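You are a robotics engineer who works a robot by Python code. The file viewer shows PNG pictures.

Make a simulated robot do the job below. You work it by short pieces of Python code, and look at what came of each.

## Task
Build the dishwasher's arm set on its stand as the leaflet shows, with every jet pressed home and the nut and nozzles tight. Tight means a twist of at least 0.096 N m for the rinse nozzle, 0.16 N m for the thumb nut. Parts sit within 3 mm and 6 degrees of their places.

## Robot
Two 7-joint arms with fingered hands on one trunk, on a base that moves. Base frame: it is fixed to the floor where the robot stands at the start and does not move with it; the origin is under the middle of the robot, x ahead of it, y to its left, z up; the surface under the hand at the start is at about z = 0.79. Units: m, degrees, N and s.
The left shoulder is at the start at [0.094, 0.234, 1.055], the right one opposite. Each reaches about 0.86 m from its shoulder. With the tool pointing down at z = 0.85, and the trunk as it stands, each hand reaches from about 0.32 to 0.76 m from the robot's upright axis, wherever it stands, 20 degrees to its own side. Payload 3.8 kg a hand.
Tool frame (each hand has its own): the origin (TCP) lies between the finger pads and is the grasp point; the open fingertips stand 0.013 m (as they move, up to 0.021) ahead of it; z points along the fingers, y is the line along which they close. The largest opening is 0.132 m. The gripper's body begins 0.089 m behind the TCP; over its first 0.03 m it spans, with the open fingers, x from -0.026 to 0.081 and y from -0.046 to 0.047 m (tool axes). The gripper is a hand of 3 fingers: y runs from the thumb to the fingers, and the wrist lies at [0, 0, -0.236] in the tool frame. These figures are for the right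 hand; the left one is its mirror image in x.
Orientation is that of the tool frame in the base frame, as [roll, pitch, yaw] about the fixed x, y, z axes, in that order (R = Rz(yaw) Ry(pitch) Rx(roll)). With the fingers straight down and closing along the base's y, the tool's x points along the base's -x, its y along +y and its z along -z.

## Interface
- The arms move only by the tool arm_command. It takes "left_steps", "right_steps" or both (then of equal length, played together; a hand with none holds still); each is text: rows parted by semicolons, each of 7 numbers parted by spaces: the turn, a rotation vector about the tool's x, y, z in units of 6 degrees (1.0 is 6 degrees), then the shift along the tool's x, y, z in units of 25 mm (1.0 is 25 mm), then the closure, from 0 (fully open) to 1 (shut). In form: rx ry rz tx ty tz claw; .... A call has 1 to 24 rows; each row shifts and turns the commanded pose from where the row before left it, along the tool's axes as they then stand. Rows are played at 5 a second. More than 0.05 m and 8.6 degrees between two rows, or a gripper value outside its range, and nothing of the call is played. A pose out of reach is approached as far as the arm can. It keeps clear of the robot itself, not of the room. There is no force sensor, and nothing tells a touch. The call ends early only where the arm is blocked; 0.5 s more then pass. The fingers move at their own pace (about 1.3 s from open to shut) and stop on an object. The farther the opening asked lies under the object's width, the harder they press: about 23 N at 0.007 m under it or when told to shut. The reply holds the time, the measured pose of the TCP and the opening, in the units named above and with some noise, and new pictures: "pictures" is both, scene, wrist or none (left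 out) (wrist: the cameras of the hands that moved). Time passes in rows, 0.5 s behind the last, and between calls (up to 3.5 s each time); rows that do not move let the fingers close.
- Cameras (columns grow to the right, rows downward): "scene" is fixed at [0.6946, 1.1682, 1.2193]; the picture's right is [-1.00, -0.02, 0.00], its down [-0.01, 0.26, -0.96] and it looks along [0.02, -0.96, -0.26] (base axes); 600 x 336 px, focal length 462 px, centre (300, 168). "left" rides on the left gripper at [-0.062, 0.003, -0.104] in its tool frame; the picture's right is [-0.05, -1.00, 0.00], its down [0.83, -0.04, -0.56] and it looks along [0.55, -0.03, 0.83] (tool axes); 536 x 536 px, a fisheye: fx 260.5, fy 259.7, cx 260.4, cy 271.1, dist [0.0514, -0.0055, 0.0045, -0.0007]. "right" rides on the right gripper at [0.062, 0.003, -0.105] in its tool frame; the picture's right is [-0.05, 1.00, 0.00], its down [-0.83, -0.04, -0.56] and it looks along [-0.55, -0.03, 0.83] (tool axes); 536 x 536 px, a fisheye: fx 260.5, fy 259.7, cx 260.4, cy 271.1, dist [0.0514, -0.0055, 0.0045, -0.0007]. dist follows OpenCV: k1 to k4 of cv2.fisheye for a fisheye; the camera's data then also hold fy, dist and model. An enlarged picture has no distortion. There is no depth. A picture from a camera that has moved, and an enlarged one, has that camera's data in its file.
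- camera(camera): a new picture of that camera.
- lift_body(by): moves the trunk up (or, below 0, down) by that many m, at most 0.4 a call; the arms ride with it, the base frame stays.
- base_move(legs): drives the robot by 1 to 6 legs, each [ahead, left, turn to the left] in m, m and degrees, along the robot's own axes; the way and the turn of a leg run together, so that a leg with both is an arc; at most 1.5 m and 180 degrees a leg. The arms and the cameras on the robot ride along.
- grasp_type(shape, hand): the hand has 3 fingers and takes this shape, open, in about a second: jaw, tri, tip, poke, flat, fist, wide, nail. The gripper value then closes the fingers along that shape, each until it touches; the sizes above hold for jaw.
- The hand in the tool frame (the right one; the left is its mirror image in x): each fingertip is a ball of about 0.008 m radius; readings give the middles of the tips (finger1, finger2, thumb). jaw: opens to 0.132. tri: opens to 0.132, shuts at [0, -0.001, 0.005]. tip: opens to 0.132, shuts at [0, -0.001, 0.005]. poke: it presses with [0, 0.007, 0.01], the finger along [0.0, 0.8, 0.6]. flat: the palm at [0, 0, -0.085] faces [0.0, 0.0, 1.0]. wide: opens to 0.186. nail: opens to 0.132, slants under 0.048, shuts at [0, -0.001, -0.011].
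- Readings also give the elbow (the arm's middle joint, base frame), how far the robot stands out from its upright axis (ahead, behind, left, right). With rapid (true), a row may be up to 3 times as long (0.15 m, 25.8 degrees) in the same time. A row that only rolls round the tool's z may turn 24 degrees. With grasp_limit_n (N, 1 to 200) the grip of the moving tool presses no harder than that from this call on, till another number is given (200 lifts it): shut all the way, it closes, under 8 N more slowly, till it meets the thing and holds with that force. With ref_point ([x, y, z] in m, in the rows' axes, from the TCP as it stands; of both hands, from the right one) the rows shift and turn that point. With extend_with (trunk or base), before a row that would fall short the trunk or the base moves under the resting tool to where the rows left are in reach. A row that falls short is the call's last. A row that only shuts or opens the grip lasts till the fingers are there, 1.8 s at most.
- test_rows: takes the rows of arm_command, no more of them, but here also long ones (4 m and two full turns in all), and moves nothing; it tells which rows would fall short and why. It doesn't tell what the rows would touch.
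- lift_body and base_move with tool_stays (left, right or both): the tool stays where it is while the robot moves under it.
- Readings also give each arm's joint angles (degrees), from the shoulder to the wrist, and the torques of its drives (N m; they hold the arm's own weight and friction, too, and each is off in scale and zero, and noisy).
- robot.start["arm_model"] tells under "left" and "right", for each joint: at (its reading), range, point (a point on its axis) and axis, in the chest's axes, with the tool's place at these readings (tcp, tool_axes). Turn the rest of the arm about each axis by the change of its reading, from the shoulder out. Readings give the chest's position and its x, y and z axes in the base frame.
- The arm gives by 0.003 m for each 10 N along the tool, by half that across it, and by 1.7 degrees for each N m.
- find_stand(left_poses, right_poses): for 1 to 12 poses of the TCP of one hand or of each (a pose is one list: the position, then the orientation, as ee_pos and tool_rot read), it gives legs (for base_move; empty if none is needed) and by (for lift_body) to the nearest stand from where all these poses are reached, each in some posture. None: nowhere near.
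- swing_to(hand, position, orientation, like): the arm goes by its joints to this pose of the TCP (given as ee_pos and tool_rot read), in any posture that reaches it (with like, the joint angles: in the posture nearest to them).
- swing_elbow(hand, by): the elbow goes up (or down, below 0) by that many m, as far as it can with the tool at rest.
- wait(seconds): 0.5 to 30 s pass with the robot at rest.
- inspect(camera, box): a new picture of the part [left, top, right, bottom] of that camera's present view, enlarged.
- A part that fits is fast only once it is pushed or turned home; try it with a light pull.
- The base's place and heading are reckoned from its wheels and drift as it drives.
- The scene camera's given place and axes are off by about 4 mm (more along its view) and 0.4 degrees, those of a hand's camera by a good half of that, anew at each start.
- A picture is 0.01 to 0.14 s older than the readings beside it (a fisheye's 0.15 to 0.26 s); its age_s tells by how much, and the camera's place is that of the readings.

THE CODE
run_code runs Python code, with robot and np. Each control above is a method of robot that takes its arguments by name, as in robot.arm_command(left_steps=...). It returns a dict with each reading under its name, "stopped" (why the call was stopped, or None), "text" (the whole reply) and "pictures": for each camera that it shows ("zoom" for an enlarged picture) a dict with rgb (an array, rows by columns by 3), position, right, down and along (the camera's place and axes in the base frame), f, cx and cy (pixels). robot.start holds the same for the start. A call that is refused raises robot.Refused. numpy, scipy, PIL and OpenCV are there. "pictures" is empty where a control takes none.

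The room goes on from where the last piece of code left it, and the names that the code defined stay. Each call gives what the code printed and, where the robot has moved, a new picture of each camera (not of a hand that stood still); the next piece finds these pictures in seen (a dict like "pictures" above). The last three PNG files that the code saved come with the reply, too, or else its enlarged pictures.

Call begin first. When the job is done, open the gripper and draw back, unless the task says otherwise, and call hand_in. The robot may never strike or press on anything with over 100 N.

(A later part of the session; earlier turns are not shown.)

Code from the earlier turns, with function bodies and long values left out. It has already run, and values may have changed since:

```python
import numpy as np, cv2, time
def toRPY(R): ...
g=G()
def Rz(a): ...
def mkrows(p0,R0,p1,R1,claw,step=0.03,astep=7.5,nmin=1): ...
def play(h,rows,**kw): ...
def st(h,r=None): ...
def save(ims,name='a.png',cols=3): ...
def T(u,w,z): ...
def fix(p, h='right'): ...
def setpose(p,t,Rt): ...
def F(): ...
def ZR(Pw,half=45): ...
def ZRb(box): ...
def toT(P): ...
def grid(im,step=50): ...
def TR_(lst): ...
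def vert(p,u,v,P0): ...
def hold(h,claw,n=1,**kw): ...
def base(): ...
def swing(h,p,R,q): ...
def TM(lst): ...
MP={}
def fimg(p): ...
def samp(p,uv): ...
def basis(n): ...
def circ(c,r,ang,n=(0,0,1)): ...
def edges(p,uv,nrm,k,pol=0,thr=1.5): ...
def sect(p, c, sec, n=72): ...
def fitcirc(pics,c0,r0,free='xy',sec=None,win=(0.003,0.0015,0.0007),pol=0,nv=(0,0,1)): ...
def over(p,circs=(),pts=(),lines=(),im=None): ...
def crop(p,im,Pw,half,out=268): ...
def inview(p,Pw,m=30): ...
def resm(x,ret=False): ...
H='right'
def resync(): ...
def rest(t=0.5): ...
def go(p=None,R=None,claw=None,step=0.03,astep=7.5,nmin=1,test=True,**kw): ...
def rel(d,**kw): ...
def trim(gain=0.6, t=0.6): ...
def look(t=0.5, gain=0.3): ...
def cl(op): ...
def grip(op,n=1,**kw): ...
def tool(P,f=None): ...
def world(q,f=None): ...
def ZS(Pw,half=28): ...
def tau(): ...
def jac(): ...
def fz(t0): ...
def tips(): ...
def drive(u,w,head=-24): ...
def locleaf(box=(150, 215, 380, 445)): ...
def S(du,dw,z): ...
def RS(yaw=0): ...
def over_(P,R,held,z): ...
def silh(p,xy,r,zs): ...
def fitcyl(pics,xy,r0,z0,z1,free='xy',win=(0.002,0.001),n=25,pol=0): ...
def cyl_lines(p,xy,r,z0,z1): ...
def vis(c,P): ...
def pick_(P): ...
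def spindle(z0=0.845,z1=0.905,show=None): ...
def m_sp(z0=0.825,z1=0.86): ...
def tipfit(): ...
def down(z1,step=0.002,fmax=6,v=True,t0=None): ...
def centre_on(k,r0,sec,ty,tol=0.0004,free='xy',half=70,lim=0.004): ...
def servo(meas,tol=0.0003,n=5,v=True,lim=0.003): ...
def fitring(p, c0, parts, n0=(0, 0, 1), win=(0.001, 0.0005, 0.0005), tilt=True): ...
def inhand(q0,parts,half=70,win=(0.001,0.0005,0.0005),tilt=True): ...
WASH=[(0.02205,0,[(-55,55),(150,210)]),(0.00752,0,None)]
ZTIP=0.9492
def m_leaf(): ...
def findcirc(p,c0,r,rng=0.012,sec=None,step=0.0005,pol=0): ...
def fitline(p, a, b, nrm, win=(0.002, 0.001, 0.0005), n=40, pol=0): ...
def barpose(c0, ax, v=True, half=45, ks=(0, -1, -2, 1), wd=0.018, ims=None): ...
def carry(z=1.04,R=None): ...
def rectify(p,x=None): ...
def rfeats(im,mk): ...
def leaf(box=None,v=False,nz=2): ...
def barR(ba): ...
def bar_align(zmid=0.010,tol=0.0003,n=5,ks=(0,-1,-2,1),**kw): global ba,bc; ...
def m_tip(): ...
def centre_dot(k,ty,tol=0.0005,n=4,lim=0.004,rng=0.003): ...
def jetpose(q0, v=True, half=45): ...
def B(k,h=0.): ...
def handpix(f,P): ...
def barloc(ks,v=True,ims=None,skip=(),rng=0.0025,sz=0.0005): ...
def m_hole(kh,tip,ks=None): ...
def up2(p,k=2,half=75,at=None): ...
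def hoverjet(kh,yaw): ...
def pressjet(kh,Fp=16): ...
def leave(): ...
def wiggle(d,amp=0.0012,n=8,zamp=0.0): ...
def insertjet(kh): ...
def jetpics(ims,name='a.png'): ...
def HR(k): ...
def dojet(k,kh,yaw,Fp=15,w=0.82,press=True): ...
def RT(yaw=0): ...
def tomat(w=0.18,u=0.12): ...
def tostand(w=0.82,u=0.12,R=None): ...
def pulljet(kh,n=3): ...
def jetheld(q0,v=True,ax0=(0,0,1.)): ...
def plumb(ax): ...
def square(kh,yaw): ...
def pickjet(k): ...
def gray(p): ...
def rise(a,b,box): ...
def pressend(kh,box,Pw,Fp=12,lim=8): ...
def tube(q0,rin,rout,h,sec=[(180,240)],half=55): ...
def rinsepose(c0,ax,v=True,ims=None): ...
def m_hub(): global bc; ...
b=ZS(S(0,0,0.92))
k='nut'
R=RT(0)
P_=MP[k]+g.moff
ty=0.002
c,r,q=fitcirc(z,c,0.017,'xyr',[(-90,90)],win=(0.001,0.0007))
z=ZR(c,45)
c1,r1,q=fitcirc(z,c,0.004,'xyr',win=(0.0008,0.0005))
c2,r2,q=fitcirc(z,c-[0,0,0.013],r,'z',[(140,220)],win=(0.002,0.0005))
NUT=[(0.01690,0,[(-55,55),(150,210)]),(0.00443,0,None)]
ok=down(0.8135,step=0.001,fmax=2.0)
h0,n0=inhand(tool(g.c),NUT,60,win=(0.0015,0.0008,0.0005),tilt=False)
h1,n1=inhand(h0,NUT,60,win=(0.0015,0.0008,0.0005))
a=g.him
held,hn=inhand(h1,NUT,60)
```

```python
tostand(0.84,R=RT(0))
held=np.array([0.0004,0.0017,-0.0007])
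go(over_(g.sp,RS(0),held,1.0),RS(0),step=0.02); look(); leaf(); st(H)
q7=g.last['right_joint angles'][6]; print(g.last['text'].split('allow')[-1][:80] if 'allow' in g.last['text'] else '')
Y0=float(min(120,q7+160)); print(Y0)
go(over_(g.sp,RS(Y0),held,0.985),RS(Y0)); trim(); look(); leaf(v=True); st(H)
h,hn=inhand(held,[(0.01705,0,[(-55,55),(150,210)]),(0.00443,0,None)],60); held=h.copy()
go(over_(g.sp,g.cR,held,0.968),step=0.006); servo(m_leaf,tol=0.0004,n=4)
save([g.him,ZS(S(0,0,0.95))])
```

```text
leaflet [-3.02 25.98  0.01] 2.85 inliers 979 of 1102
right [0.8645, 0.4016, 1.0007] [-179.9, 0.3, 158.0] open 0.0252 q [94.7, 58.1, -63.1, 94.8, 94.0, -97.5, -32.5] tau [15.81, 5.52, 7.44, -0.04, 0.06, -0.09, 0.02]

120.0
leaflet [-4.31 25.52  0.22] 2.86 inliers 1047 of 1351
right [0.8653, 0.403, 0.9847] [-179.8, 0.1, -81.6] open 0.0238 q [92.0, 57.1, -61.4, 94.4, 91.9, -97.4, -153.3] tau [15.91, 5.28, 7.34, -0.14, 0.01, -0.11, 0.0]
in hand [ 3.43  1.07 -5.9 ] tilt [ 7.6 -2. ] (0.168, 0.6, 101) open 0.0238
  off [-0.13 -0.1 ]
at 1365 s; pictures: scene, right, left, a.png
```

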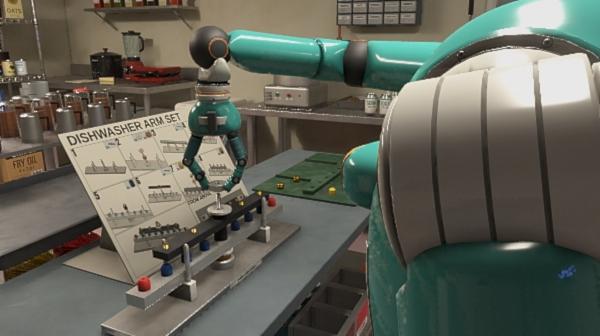

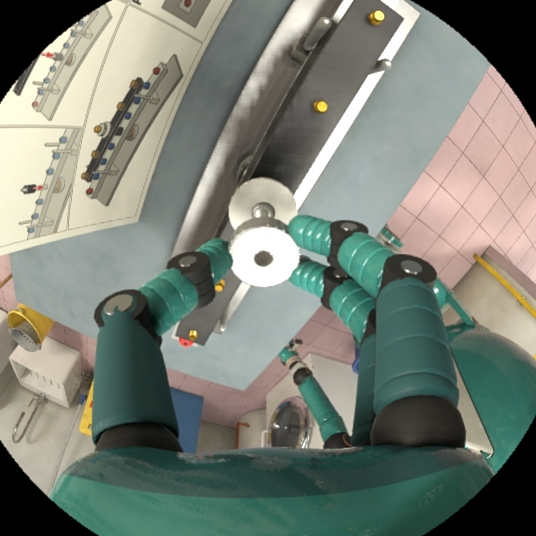

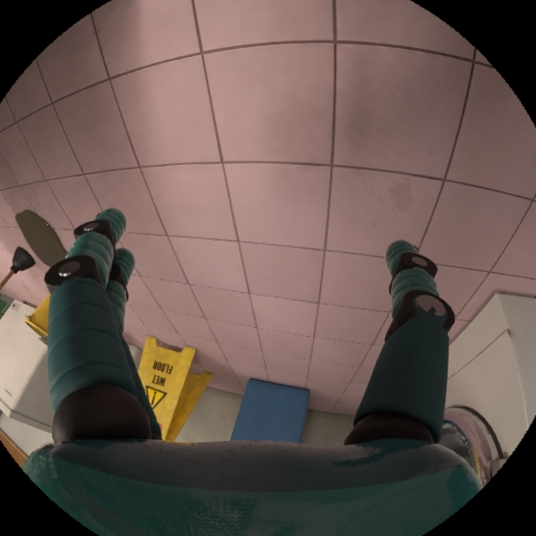

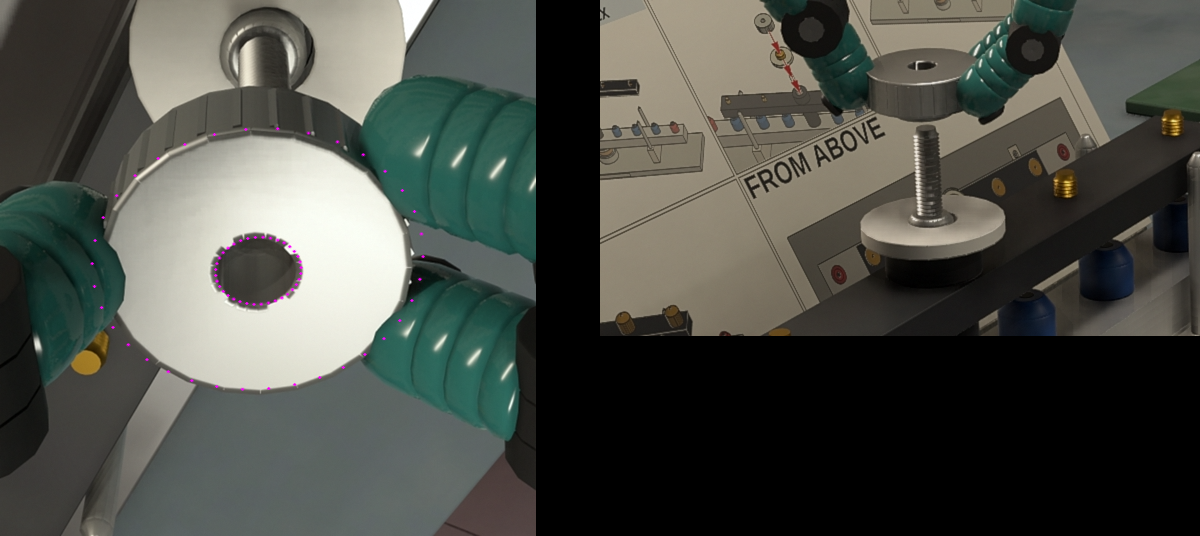

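```python
look(); leaf(); z=ZR(world([0,0.001,0.002]),52)
# bright top face: threshold contour -> ellipse points, fingers left out
im=z['rgb']; hsv=cv2.cvtColor(im,cv2.COLOR_RGB2HSV); save([z])
p0=world([0.0005,0.001,-0.0008]); tR=g.full['tR']
for t in (2,5):
    n0=-tR@np.array([np.sin(np.radians(t)),-0.02,1.]); n0/=n0[2]
    for parts in ([(0.0170,-0.0005,[(-60,60)]),(0.0170,-0.0115,[(145,225)]),(0.01635,0,[(-60,60),(140,225)])],):
        c,n,q=fitring(z,p0,parts,n0,win=(0.0005,0.0003,0.0003)); nt_=-(n@tR); print(np.round(tool(c)*1000,2),np.round(np.degrees(nt_[:2]),1),q)
save([z,over(z,[(c+h*n,r,n) for r,h,_ in parts]+[(c,0.00443,n)])])
```

```text
[ 0.47  0.83 -0.99] [2.4 1. ] (0.088, 1.0, 71)
[ 0.98  0.88 -1.89] [3.2 1.3] (0.086, 0.92, 73)
at 1365 s; pictures: scene, a.png
```

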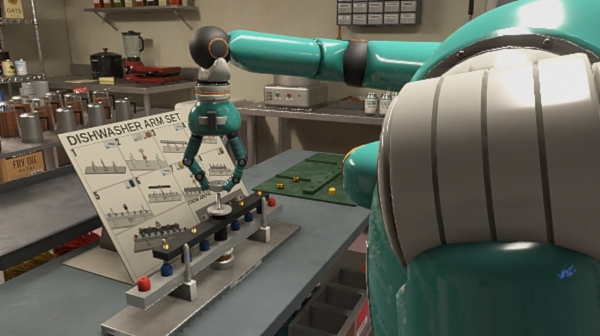

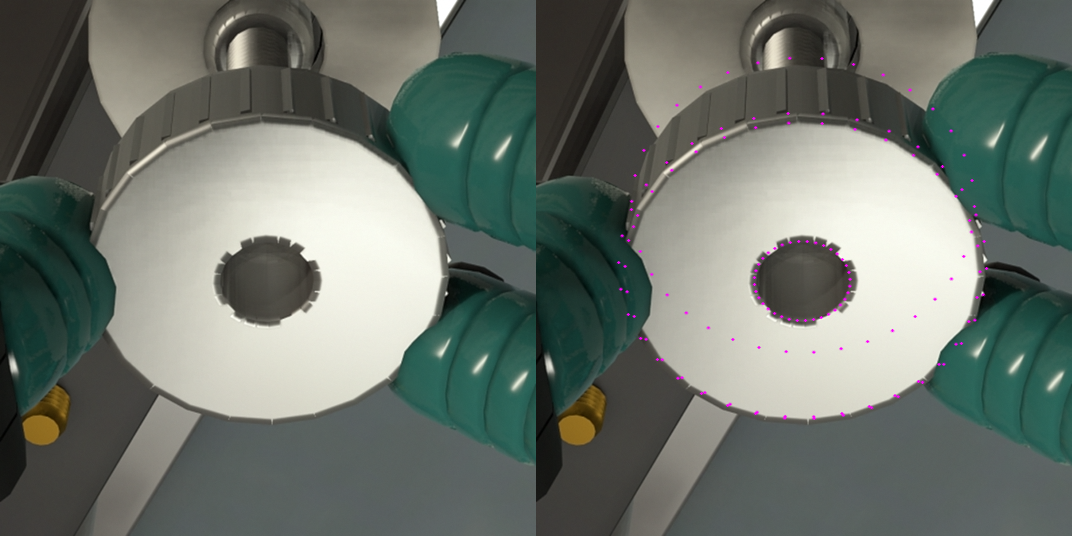

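```python
ax=np.array([np.radians(2.0),np.radians(0.5),1.]); ax/=np.linalg.norm(ax); top=np.array([0.0005,0.00085,-0.001]); held=top+ax*0.013
R=plumb(ax); go(over_(g.sp,R,held,0.966),R,step=0.003); servo(m_leaf,tol=0.0004,n=5)
t0=tau(); ok=down(0.950,step=0.001,fmax=2.5,t0=t0); rest(); print(fz(t0),tau()-t0)
look(); leaf(); z=ZR(world([0,0.001,0.002]),52); print(g.cp[2])
save([over(z,[(S(0,0,ZTIP),.003)]),ZS(S(0,0,0.95))])
```

```text
off [ 0.23 -0.05]
0.9648:1.5 0.9638:1.2 0.9628:1.2 0.9618:1.0 0.9608:1.6 0.9598:1.5 0.9588:1.4 0.9578:1.1 0.9568:1.5 0.9558:1.1 0.9548:1.6 0.9538:1.0 0.9528:0.5 0.9518:0.9 0.9508:1.0 0.9500:1.5 
0.6361921716817157 [-0.62  0.56  0.01  0.17  0.01  0.03  0.02]
0.95059033358012
at 1375 s; pictures: scene, right, a.png
```

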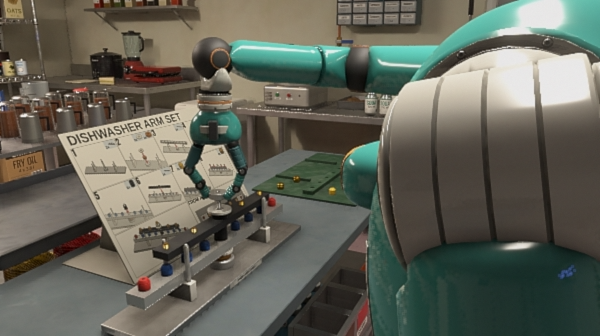

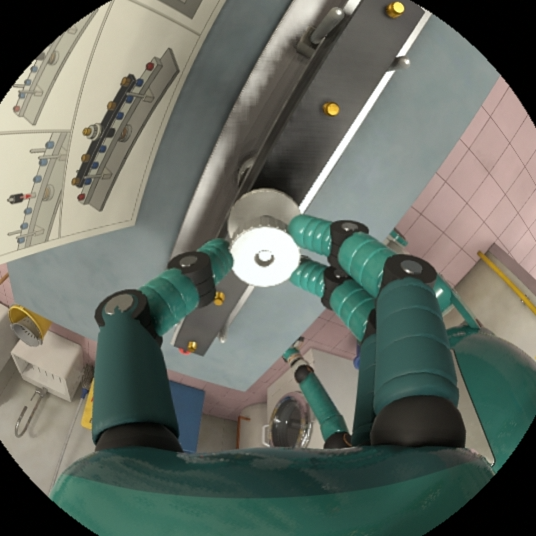

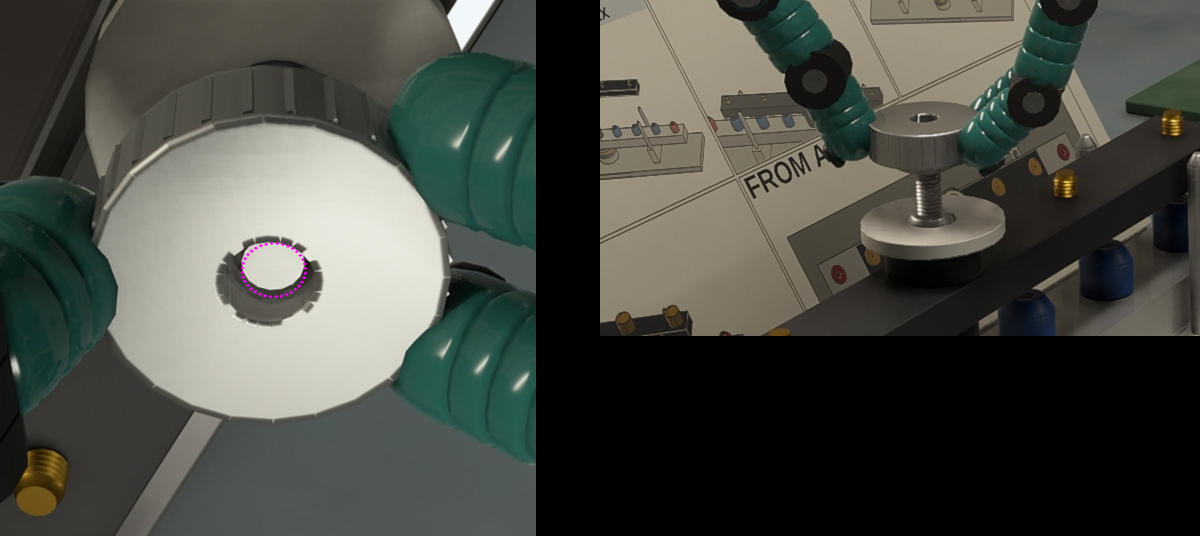

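```python
ok=down(0.930,step=0.001,fmax=3.2,t0=t0); rest(); print(fz(t0),tau()-t0)
look(); leaf(); z=ZR(world([0,0.001,0.002]),52); print(g.cp[2])
save([over(z,[(S(0,0,ZTIP),.003)]),ZS(S(0,0,0.95))])
```

```text
0.9496:1.3 0.9486:0.9 0.9476:0.7 0.9466:1.9 0.9456:1.7 0.9446:1.3 0.9436:1.6 0.9426:1.1 0.9416:1.3 0.9406:0.1 0.9396:3.6 CONTACT
2.8974761388394756 [-1.15 -1.46 -0.86  0.81  0.69  0.18  0.  ]
0.9394601815763104
at 1381 s; pictures: scene, right, a.png
```

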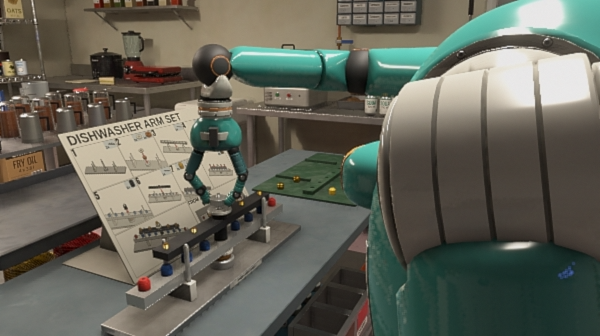

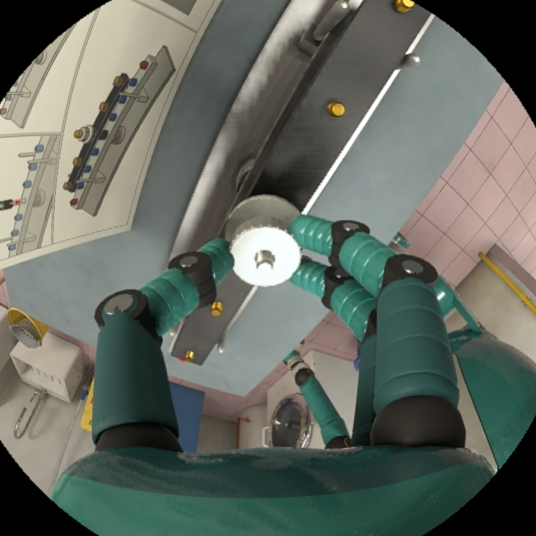

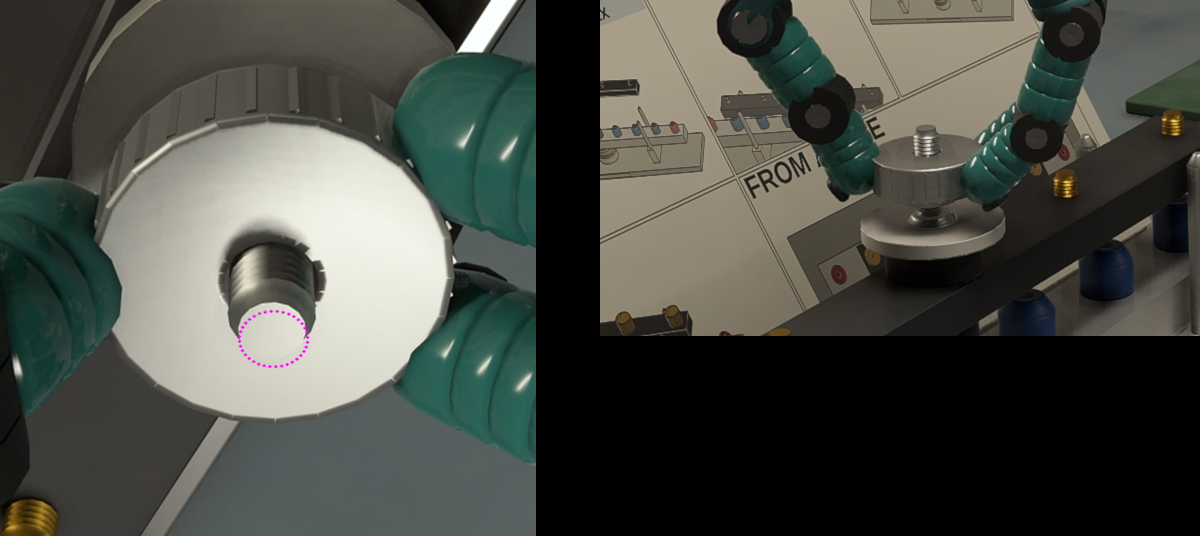

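```python
src28=r'''
def twist(ang,axis,dz=0.,astep=8.,claw=None,**kw):
    # turn the hand by ang degrees (anticlockwise from above) about the upright line through axis, shifting by dz
    n=int(np.ceil(abs(ang)/astep-1e-9)); claw=g.claw[H] if claw is None else claw; rows=[]; p,R=g.cp.copy(),g.cR.copy(); a=np.r_[axis[:2],0]
    for i in range(n):
        p2=a+Rz(ang/n)@(p-a)+[0,0,dz/n]; R2=Rz(ang/n)@R
        rows+=mkrows(p,R,p2,R2,claw,1,100); p,R=p2,R2
    r=play(H,rows,**kw)
    if r['stopped']: resync(); raise RuntimeError('stopped '+str(r['stopped']))
    g.cp,g.cR=p,R; return r
def t7(n=2):
    v=[tau()[6]]
    for i in range(n): rest(0.5); v.append(tau()[6])
    return float(np.mean(v))
def q7(): return g.last['right_joint angles'][6]
'''
exec(src28); open('/workdir/lib28.py','w').write(src28)
AX=world([0.0005,0.0011,0]); print((AX-g.sp)[:2]*1000); s0=ZS(S(0,0,0.94)); T7=t0[6]; print('zero',T7)
for i in range(7):
    twist(-44,AX,-0.0002); print(round(q7()),'tau7',round(t7(1)-T7,3),'fz',round(fz(t0),1),g.last['right_ee_pos'][2],g.last['right_opening'],np.round(tau()-t0,2)[:6])
    if abs(tau()[6]-T7)>0.2: break
look(); z=ZR(world([0,0.001,0.002]),52)
save([z,s0,ZS(S(0,0,0.94))])
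```

```text
[ 0.4483 -0.3262]
zero -0.01
-109 tau7 0.05 fz 0.7 0.9399 0.0242 [-0.39 -1.03  0.13  0.65  0.27  0.74]
-64 tau7 0.04 fz 0.1 0.9393 0.0242 [-0.24 -0.31  0.3  -0.01 -0.3   0.65]
-19 tau7 0.05 fz 0.7 0.9392 0.0241 [-0.43 -0.55  0.13 -0.04 -0.26  0.6 ]
24 tau7 0.05 fz 0.9 0.9392 0.0239 [-0.76  1.65 -0.42 -0.48 -0.61 -0.37]
68 tau7 0.04 fz 1.6 0.9382 0.0239 [-0.92  0.64 -0.57  0.25  0.02 -0.24]
111 tau7 0.06 fz 2.9 0.9381 0.0239 [-1.56  1.21 -1.16  0.55  0.29 -0.82]
154 tau7 0.06 fz 0.3 0.94 0.024 [-0.35  1.36 -0.4   0.75  0.43 -0.77]
at 1396 s; pictures: scene, right, a.png
```

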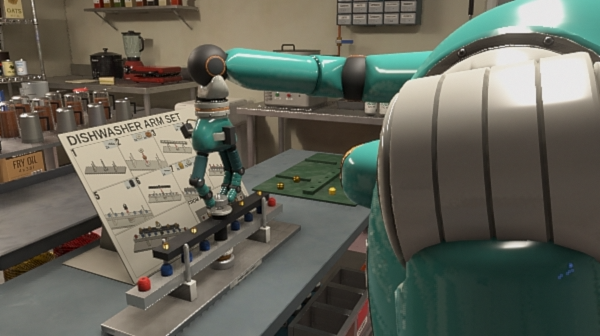

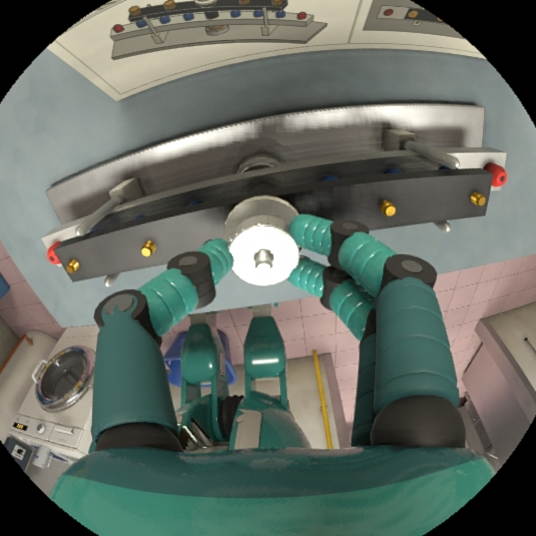

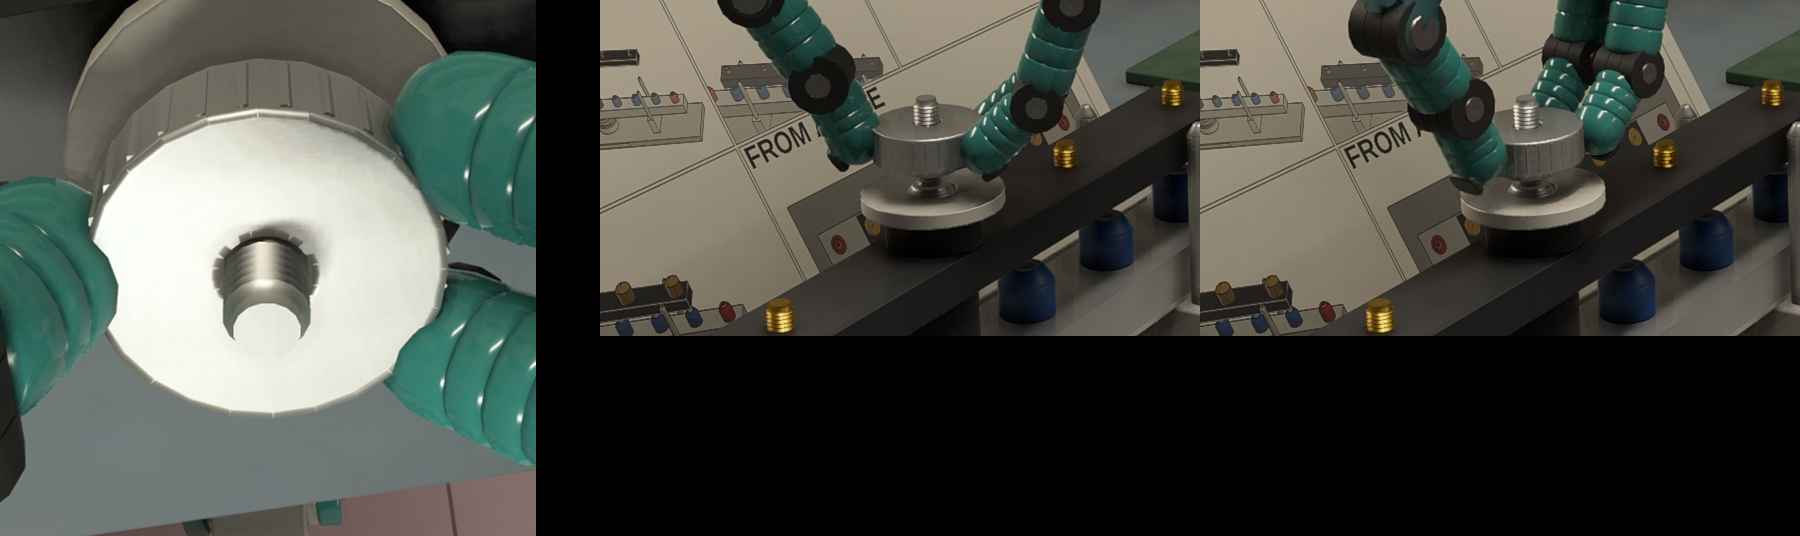

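```python
AXO=(AX-g.sp)*[1,1,0]; znut=0.9398
def regrip_nut():
    global AX,t0,T7
    grip(0.040,grasp_limit_n=200); rel([0,0,0.001])
    yaw_back=q7()+158
    twist(yaw_back,AX,astep=8.4)
    R=RS(toRPY(g.cR@RS(0).T)[2]); go(over_(AX,R,np.array([0.0002,0.0014,0]),max(znut-0.0005,0.9340)),R)
    def m():
        leaf(); return (g.sp+AXO-world([0.0002,0.0014,0]))[:2]
    servo(m,tol=0.0006,n=3,v=False); AX=g.sp+AXO; rel([0,0,max(znut-0.0005,0.9340)-g.cp[2]]); rest(); t0=tau(); T7=t7(2)
def stroke_nut(lim=0.11,step=40,grip_n=10):
    global znut
    grip(0.0,grasp_limit_n=grip_n); rest(); out=[]
    while q7()+step<166:
        twist(-step,AX,-0.00125*step/360); znut-=0.00125*step/360; t=tau()[6]-T7
        if t>lim-0.03: t=t7(2)-T7
        out.append(round(float(t),2))
        if t>lim: print(out); return True
    print(out,'fz',round(fz(t0),1),'znut',round(znut,4)); return False
ims=[]
for s_ in range(4):
    regrip_nut(); ims.append(up2(ZS(S(0,0,0.94)),2,100,(330,165)))
    if stroke_nut(): break
save(ims+[up2(ZS(S(0,0,0.94)),2,100,(330,165))],cols=3)
```

```text
[0.04, 0.06, 0.04, 0.05, 0.03, 0.05, 0.07, 0.07] fz -6.6 znut 0.9387
[0.03, 0.07, 0.05, 0.07, 0.06, 0.06, 0.05, 0.01] fz -8.0 znut 0.9376
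[0.01, 0.07, 0.07, 0.06, 0.06, 0.07, 0.03, 0.05] fz -5.6 znut 0.9365
[-0.02, -0.0, -0.01, 0.13]
at 1503 s; pictures: scene, right, a.png
```

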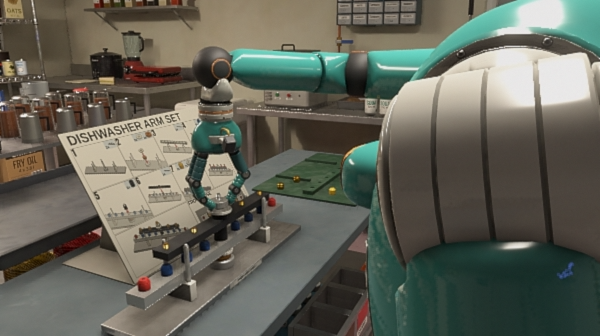

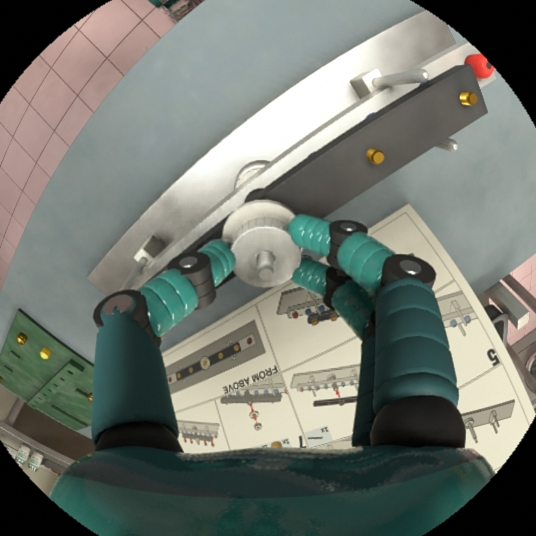

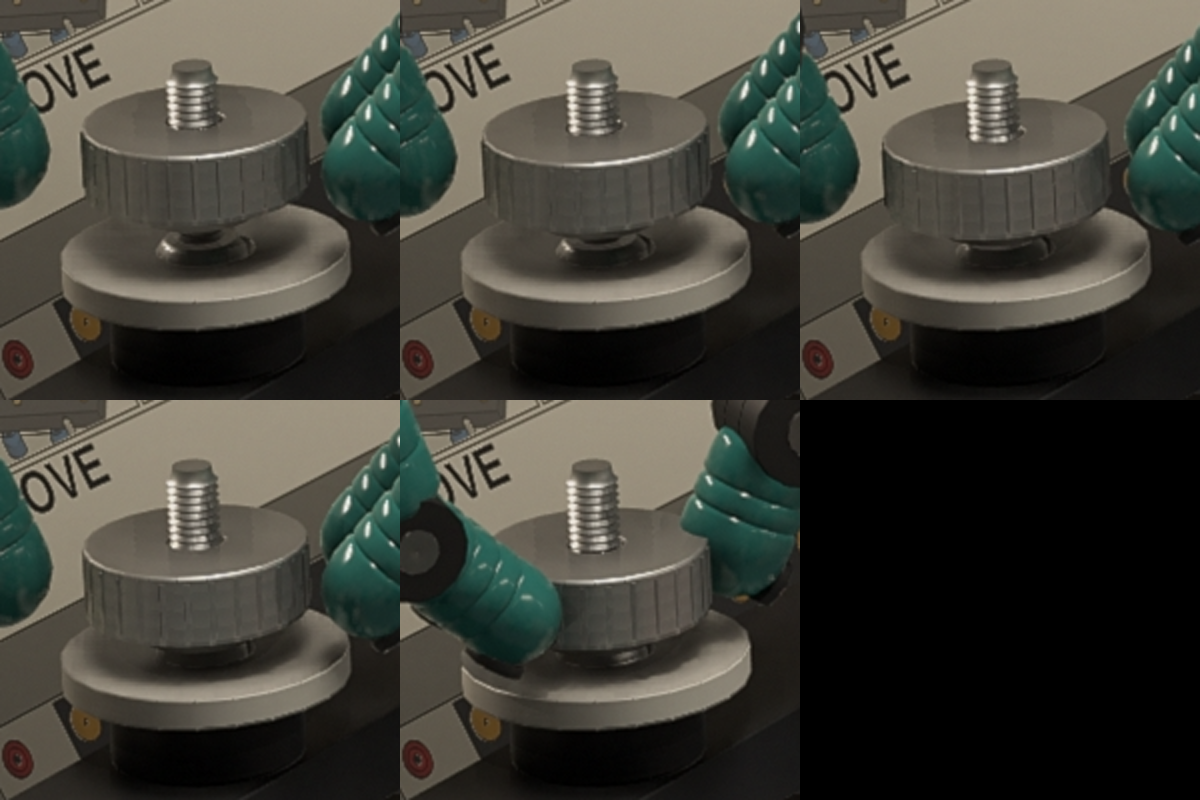

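```python
print('T7',T7,'now',t7(3))
grip(0.0,grasp_limit_n=200); rest(); print('firm',t7(3),tips())
a=ZR(world([0,0.001,0.002]),52) if look() else None
for i in range(16):
    twist(-3,AX); t=t7(2); print(round(q7(),1),round(t,3),round(fz(t0),1),g.last['right_tool_rot'][2])
    if t>0.28: break
look(); b=ZR(world([0,0.001,0.002]),52)
save([a,b,ZS(S(0,0,0.94))])
```

```text
T7 0.0033333333333333335 now 0.1075
firm 0.10500000000000001 [[11.8, 18.8, 5.1], [-12.3, 19.9, 5.2], [-0.7, -19.6, 3.4]]
5.4 0.127 -4.8 120.4
8.3 0.173 -3.3 117.5
11.2 0.21 -6.2 114.3
14.2 0.233 -4.0 111.4
17.2 0.27 -3.0 108.4
20.2 0.29 -3.2 105.4
at 1517 s; pictures: scene, right, a.png
```

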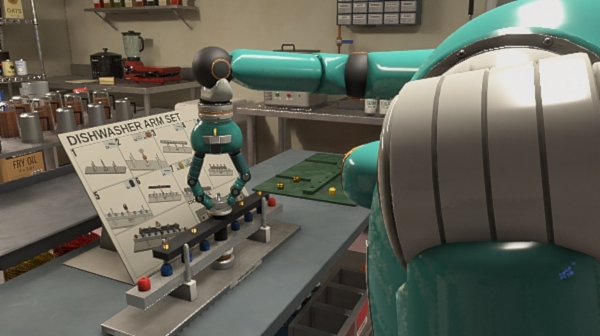

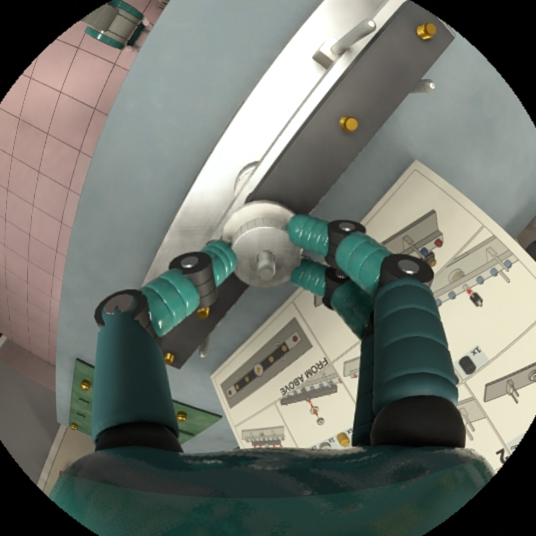

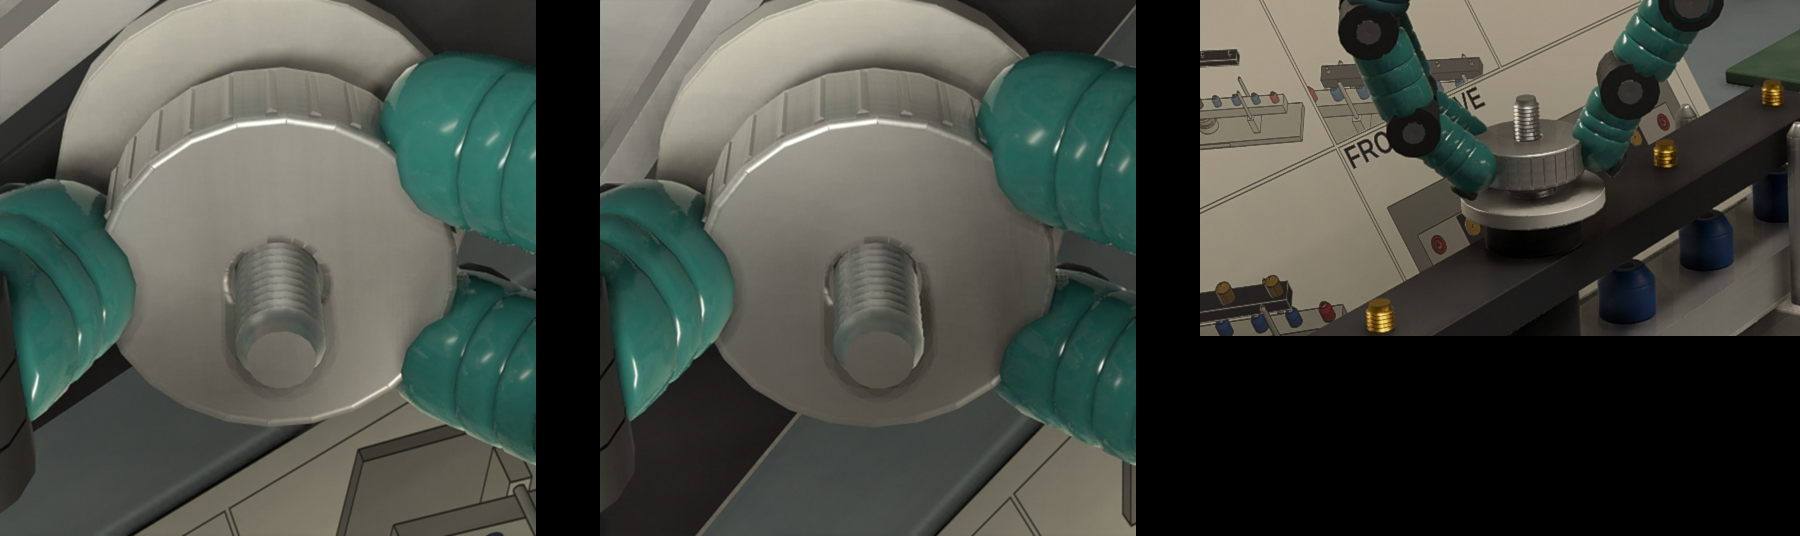

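```python
grip(0.044,grasp_limit_n=200); rest(); print('zero',t7(3)); leave(); go(R=RS(0)); look(); leaf(v=True)
z=ZR(S(0,0,0.94),45); c,r,q=fitcirc(z,S(0,0,0.936),0.0170,'z',[(-70,70)],win=(0.002,0.0007)); print('nut top',c[2],q); ZNUT=c[2]; a=over(z,[(c,r)])
tomat(0.34,0.10)
k='cap'; MP[k][2]=0.815; R=RT(0); P_=MP[k]+g.moff+T(-0.012,0,0); ty=0.003
go(over_(P_,R,np.array([0,ty,0]),0.93),R,claw=cl(0.030)); go([g.cp[0],g.cp[1],0.860]); trim(); look()
z=ZR(P_,60); save([a,z,ZS(P_+[0,0,0.01])])
```

```text
zero 0.0
leaflet [-3.3  25.63  0.63] 2.83 inliers 611 of 709
nut top 0.9352394956011595 (0.102, 0.86, 29)
at 1536 s; pictures: scene, right, left, a.png
```

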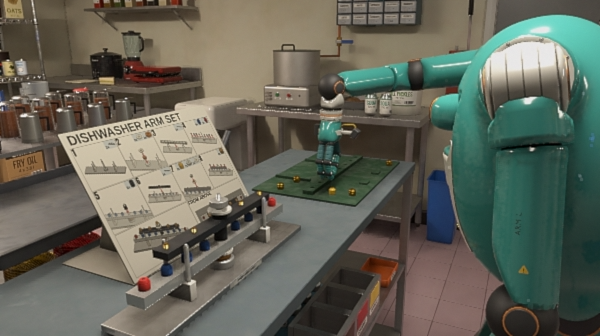

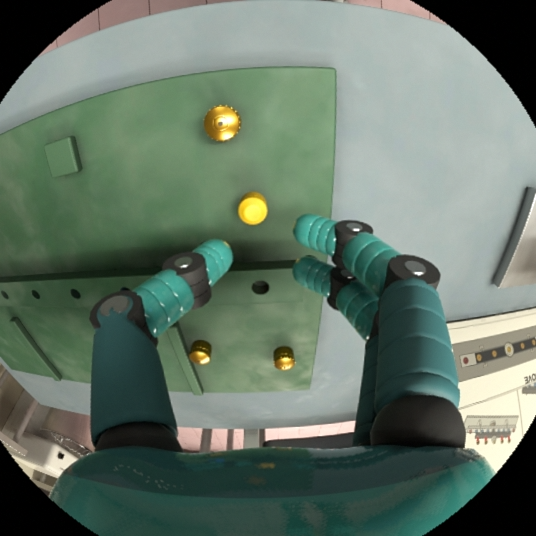

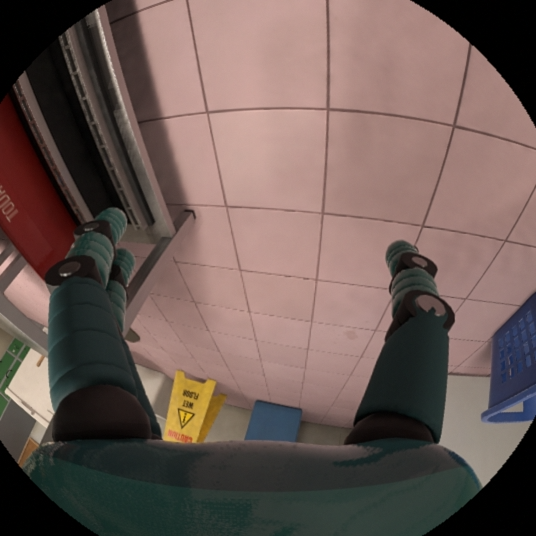

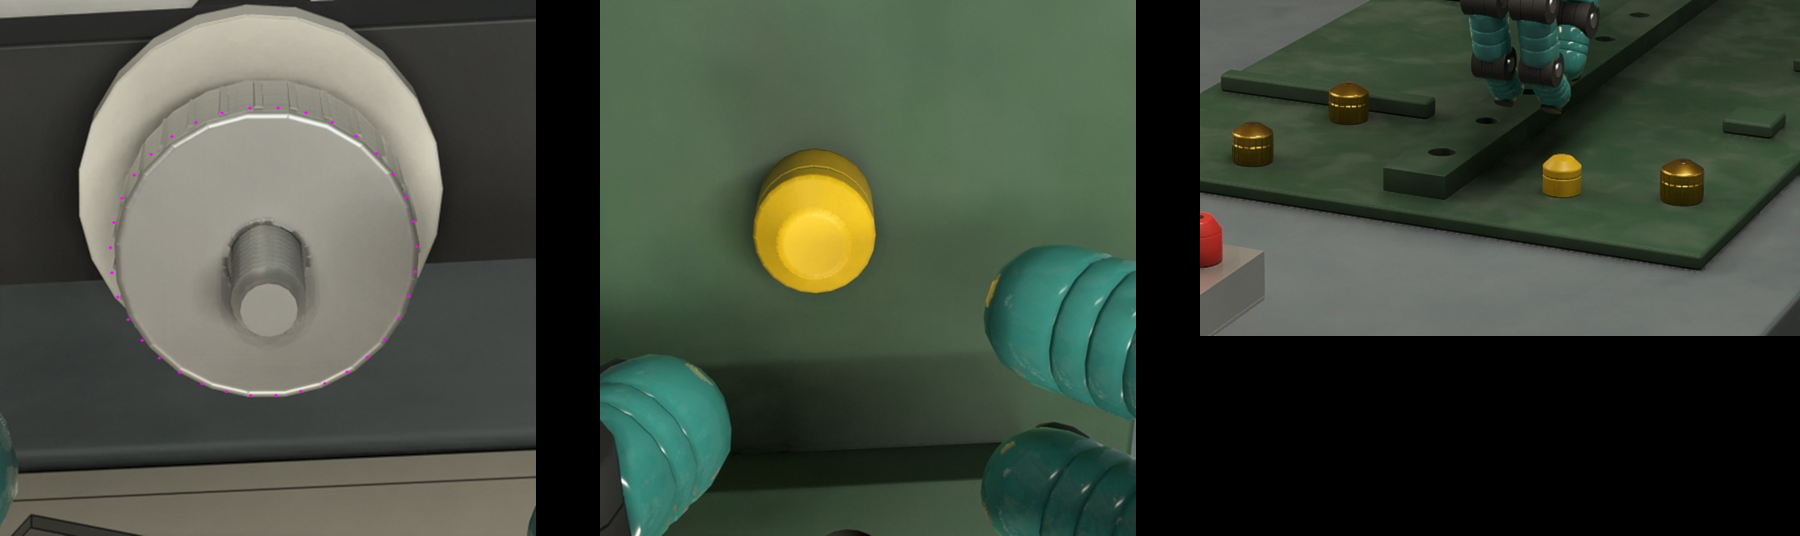

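```python
ZM=0.7987
P0=P_.copy(); P0[2]=0.811
c=findcirc(z,P0,0.009,0.014,pol=-1); z=ZR(c,45); c,r,q=fitcirc(z,c,0.009,'xyr',win=(0.001,0.0005)); print(toT(c-P0)*1000,r,q)
cf,rf,q=fitcirc(z,np.r_[c[:2],ZM],r,'z',[(135,225)],win=(0.002,0.0007,0.0005)); print('foot below crease',c[2]-cf[2],q)
ct,rt,q=fitcirc(z,c+[0,0,0.004],0.005,'zr',win=(0.001,0.0005)); print('top',ct[2]-c[2],rt,q)
capc=c; a=over(z,[(c,r),(cf,rf),(ct,rt)])
ims=[a]
for kk in ('n2','n3','n4'):
    MP[kk][2]=0.817; ims.append(ZR(MP[kk]+(c-MP['cap'])*[1,1,0],45))
save(ims,cols=2)
```

```text
[-5.7741 -7.7507  0.    ] 0.009006401903298385 (0.019, 1.0, 72)
foot below crease 0.012760375371626997 (0.017, 1.0, 19)
top 0.004846764589183206 0.004987501774494663 (0.102, 0.76, 72)
at 1536 s; pictures: a.png
```

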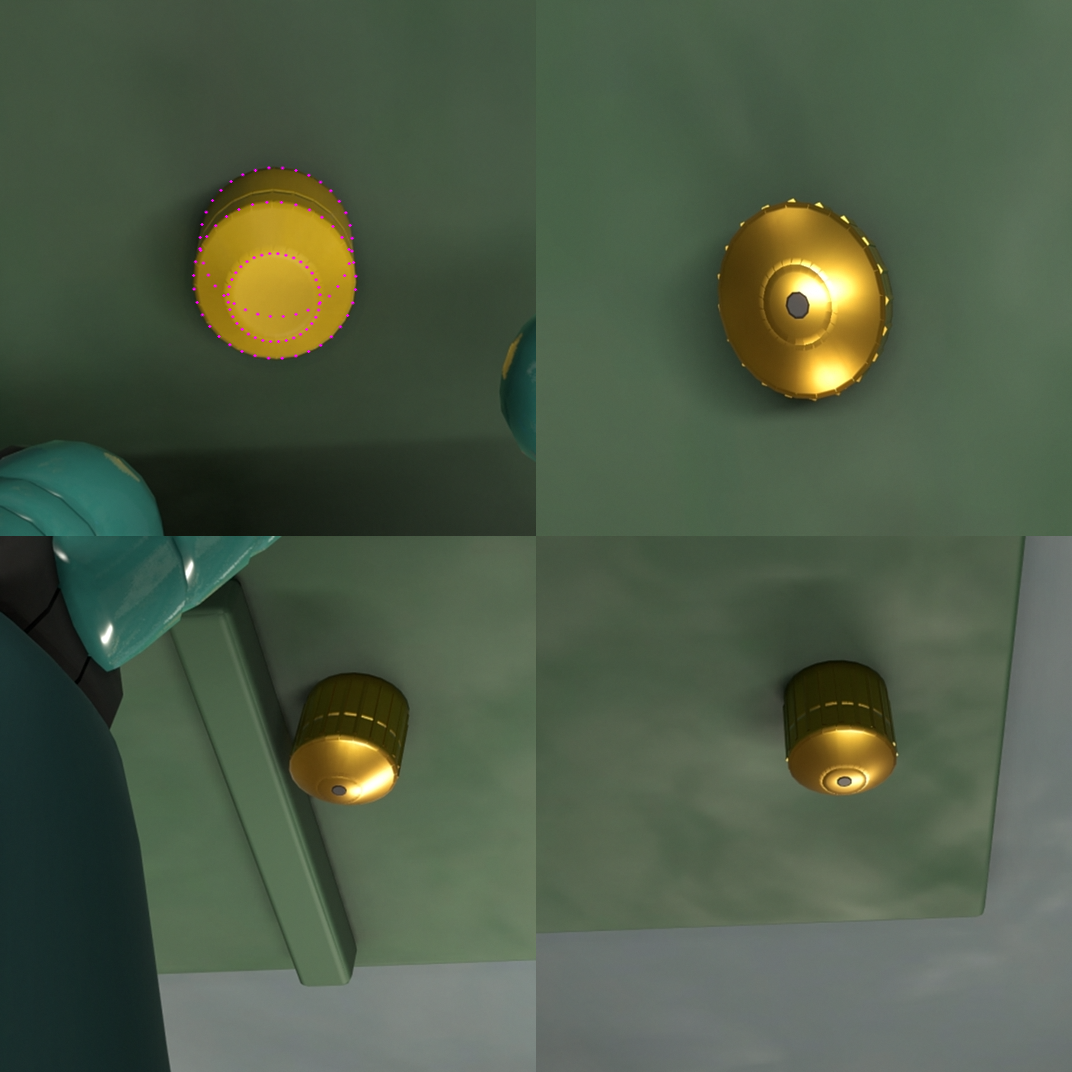

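```python
MP['cap'][2]=0.8114; g.moff=(capc-MP['cap'])*[1,1,0]; k='cap'
go(over_(capc,g.cR,np.array([0,ty,0]),0.838),step=0.006); centre_on(k,0.009,None,ty,half=45,tol=0.0006)
ok=down(0.8175,step=0.005,fmax=3,v=False); centre_on(k,0.009,None,ty,half=45,tol=0.0007)
for i in range(4):
    look(); z=ZR(g.c,45); c,r,q=fitcirc(z,g.c,0.009,'xyz',win=(0.001,0.0005)); zc=tool(c)[2]; print(round(zc*1000,1),round(tool(MP[k])[2]*1000,1),q); zc=0.6*zc+0.4*tool(MP[k])[2]
    if abs(zc-0.0023)<0.0004 or i==3: break
    rel([0,0,-0.75*(zc-0.0023)])
h0=tool(c); h0+= (zc-h0[2])*np.array([-0.59,0,1])
def cappose(q0):
    z=ZR(world(q0+[0,0,0.004]),45); c,r,q=fitcirc(z,world(q0),0.009,'xy',[(-50,25),(160,245)],win=(0.0015,0.0007,0.0005))
    c2,r2,q2=fitcirc(z,c+g.full['tR'][:,2]*0.01276,0.009,'xy',[(180,245)],win=(0.0012,0.0007,0.0005)); a,b=tool(c),tool(c2); ax=(b-a)/np.linalg.norm(b-a); g.him=over(z,[(c,r),(c2,r2)])
    print('crease',np.round(a*1000,2),'tilt',np.round(np.degrees(ax[:2]),1),q,q2); return a,b,ax
cappose(h0); a=g.him
grip(0.0,grasp_limit_n=10); rest(0.6); rel([0,0,0.04],step=0.008); look(); print(g.last['right_opening'],tips())
ctop,cbot,cax=cappose(h0)
save([a,g.him,ZS(g.cp)])
```

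```text
off [ 0.21 -0.18]
  off [ 0.53 -1.05]  off [0.18 0.37]
5.2 6.0 (0.027, 1.0, 72)
3.1 3.6 (0.026, 1.0, 72)
2.3 2.7 (0.026, 1.0, 72)
crease [0.34 3.32 2.45] tilt [ 0.3 -0.1] (0.022, 1.0, 34) (0.018, 1.0, 14)
0.0087 [[11.8, 9.2, 5.4], [-11.9, 10.6, 5.5], [-0.3, -12.9, 2.9]]
crease [-0.13  3.    2.45] tilt [-0.  -2.5] (0.049, 0.81, 31) (0.07, 1.0, 13)
at 1549 s; pictures: scene, right, a.png
```

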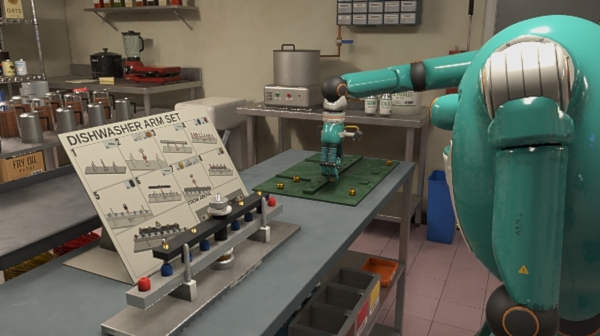

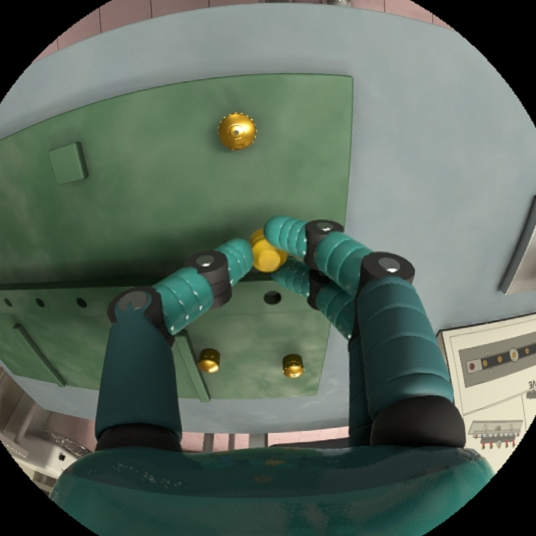

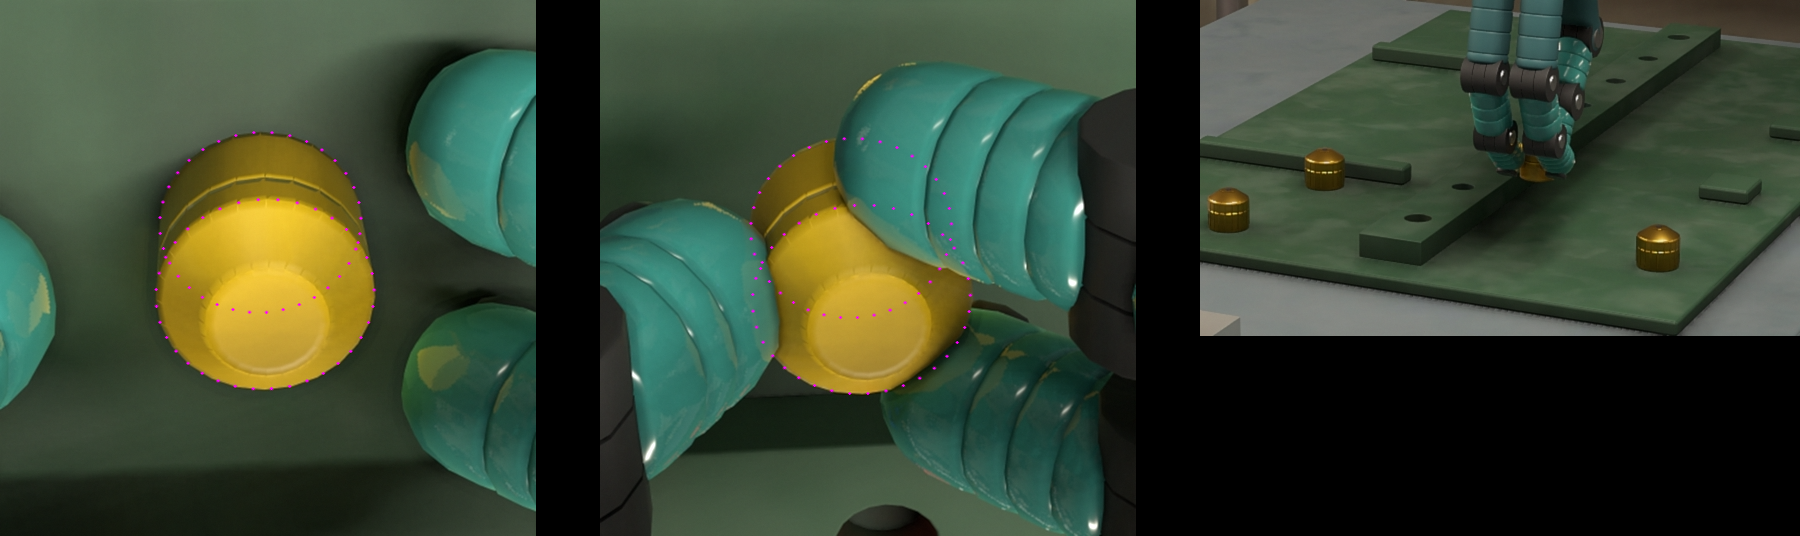

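```python
tostand(0.82,R=RT(0))
go(over_(g.sp,RS(0),cbot,1.0),RS(0),step=0.02); trim(); look(); leaf(); ctop,cbot,cax=cappose(ctop)
cax2=np.array([0,np.radians(-1.7),1.]); cax2/=np.linalg.norm(cax2); held=0.5*(cbot+ctop+cax2*0.01276)
R=plumb(cax2); go(over_(g.sp,R,held,0.990),R,step=0.005); look(); leaf(); s_=g.sp.copy(); c=tipfit(); bias=(c-s_)*[1,1,0]; print('bias',bias*1000)
def m_lb():
    leaf(); return (g.sp+bias-world(held))[:2]
go(over_(g.sp,R,held,0.968),step=0.006); servo(m_lb,tol=0.0004,n=5); a=ZS(S(0,0,0.95))
t0=tau(); ok=down(0.948,step=0.001,fmax=3,t0=t0); look(); leaf(); print(g.cp[2])
save([g.him,a,ZS(S(0,0,0.95))])
```

```text
leaflet [-3.2  23.81  0.02] 2.89 inliers 950 of 1061
crease [-0.23  3.05  2.45] tilt [-0.2 -2.2] (0.101, 0.69, 32) (0.051, 0.93, 14)
Traceback (most recent call last):
  File "code103", line 4, in <module>
    R=plumb(cax2); go(over_(g.sp,R,held,0.990),R,step=0.005); look(); leaf(); s_=g.sp.copy(); c=tipfit(); bias=(c-s_)*[1,1,0]; print('bias',bias*1000)
                                                                                                ~~~~~~^^
RuntimeError: poor tip fit (0.094, 0.73, 66)
at 1563 s; pictures: scene, right, left, 3457_zoom.png, 3458_zoom.png, 3459_zoom.png
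```

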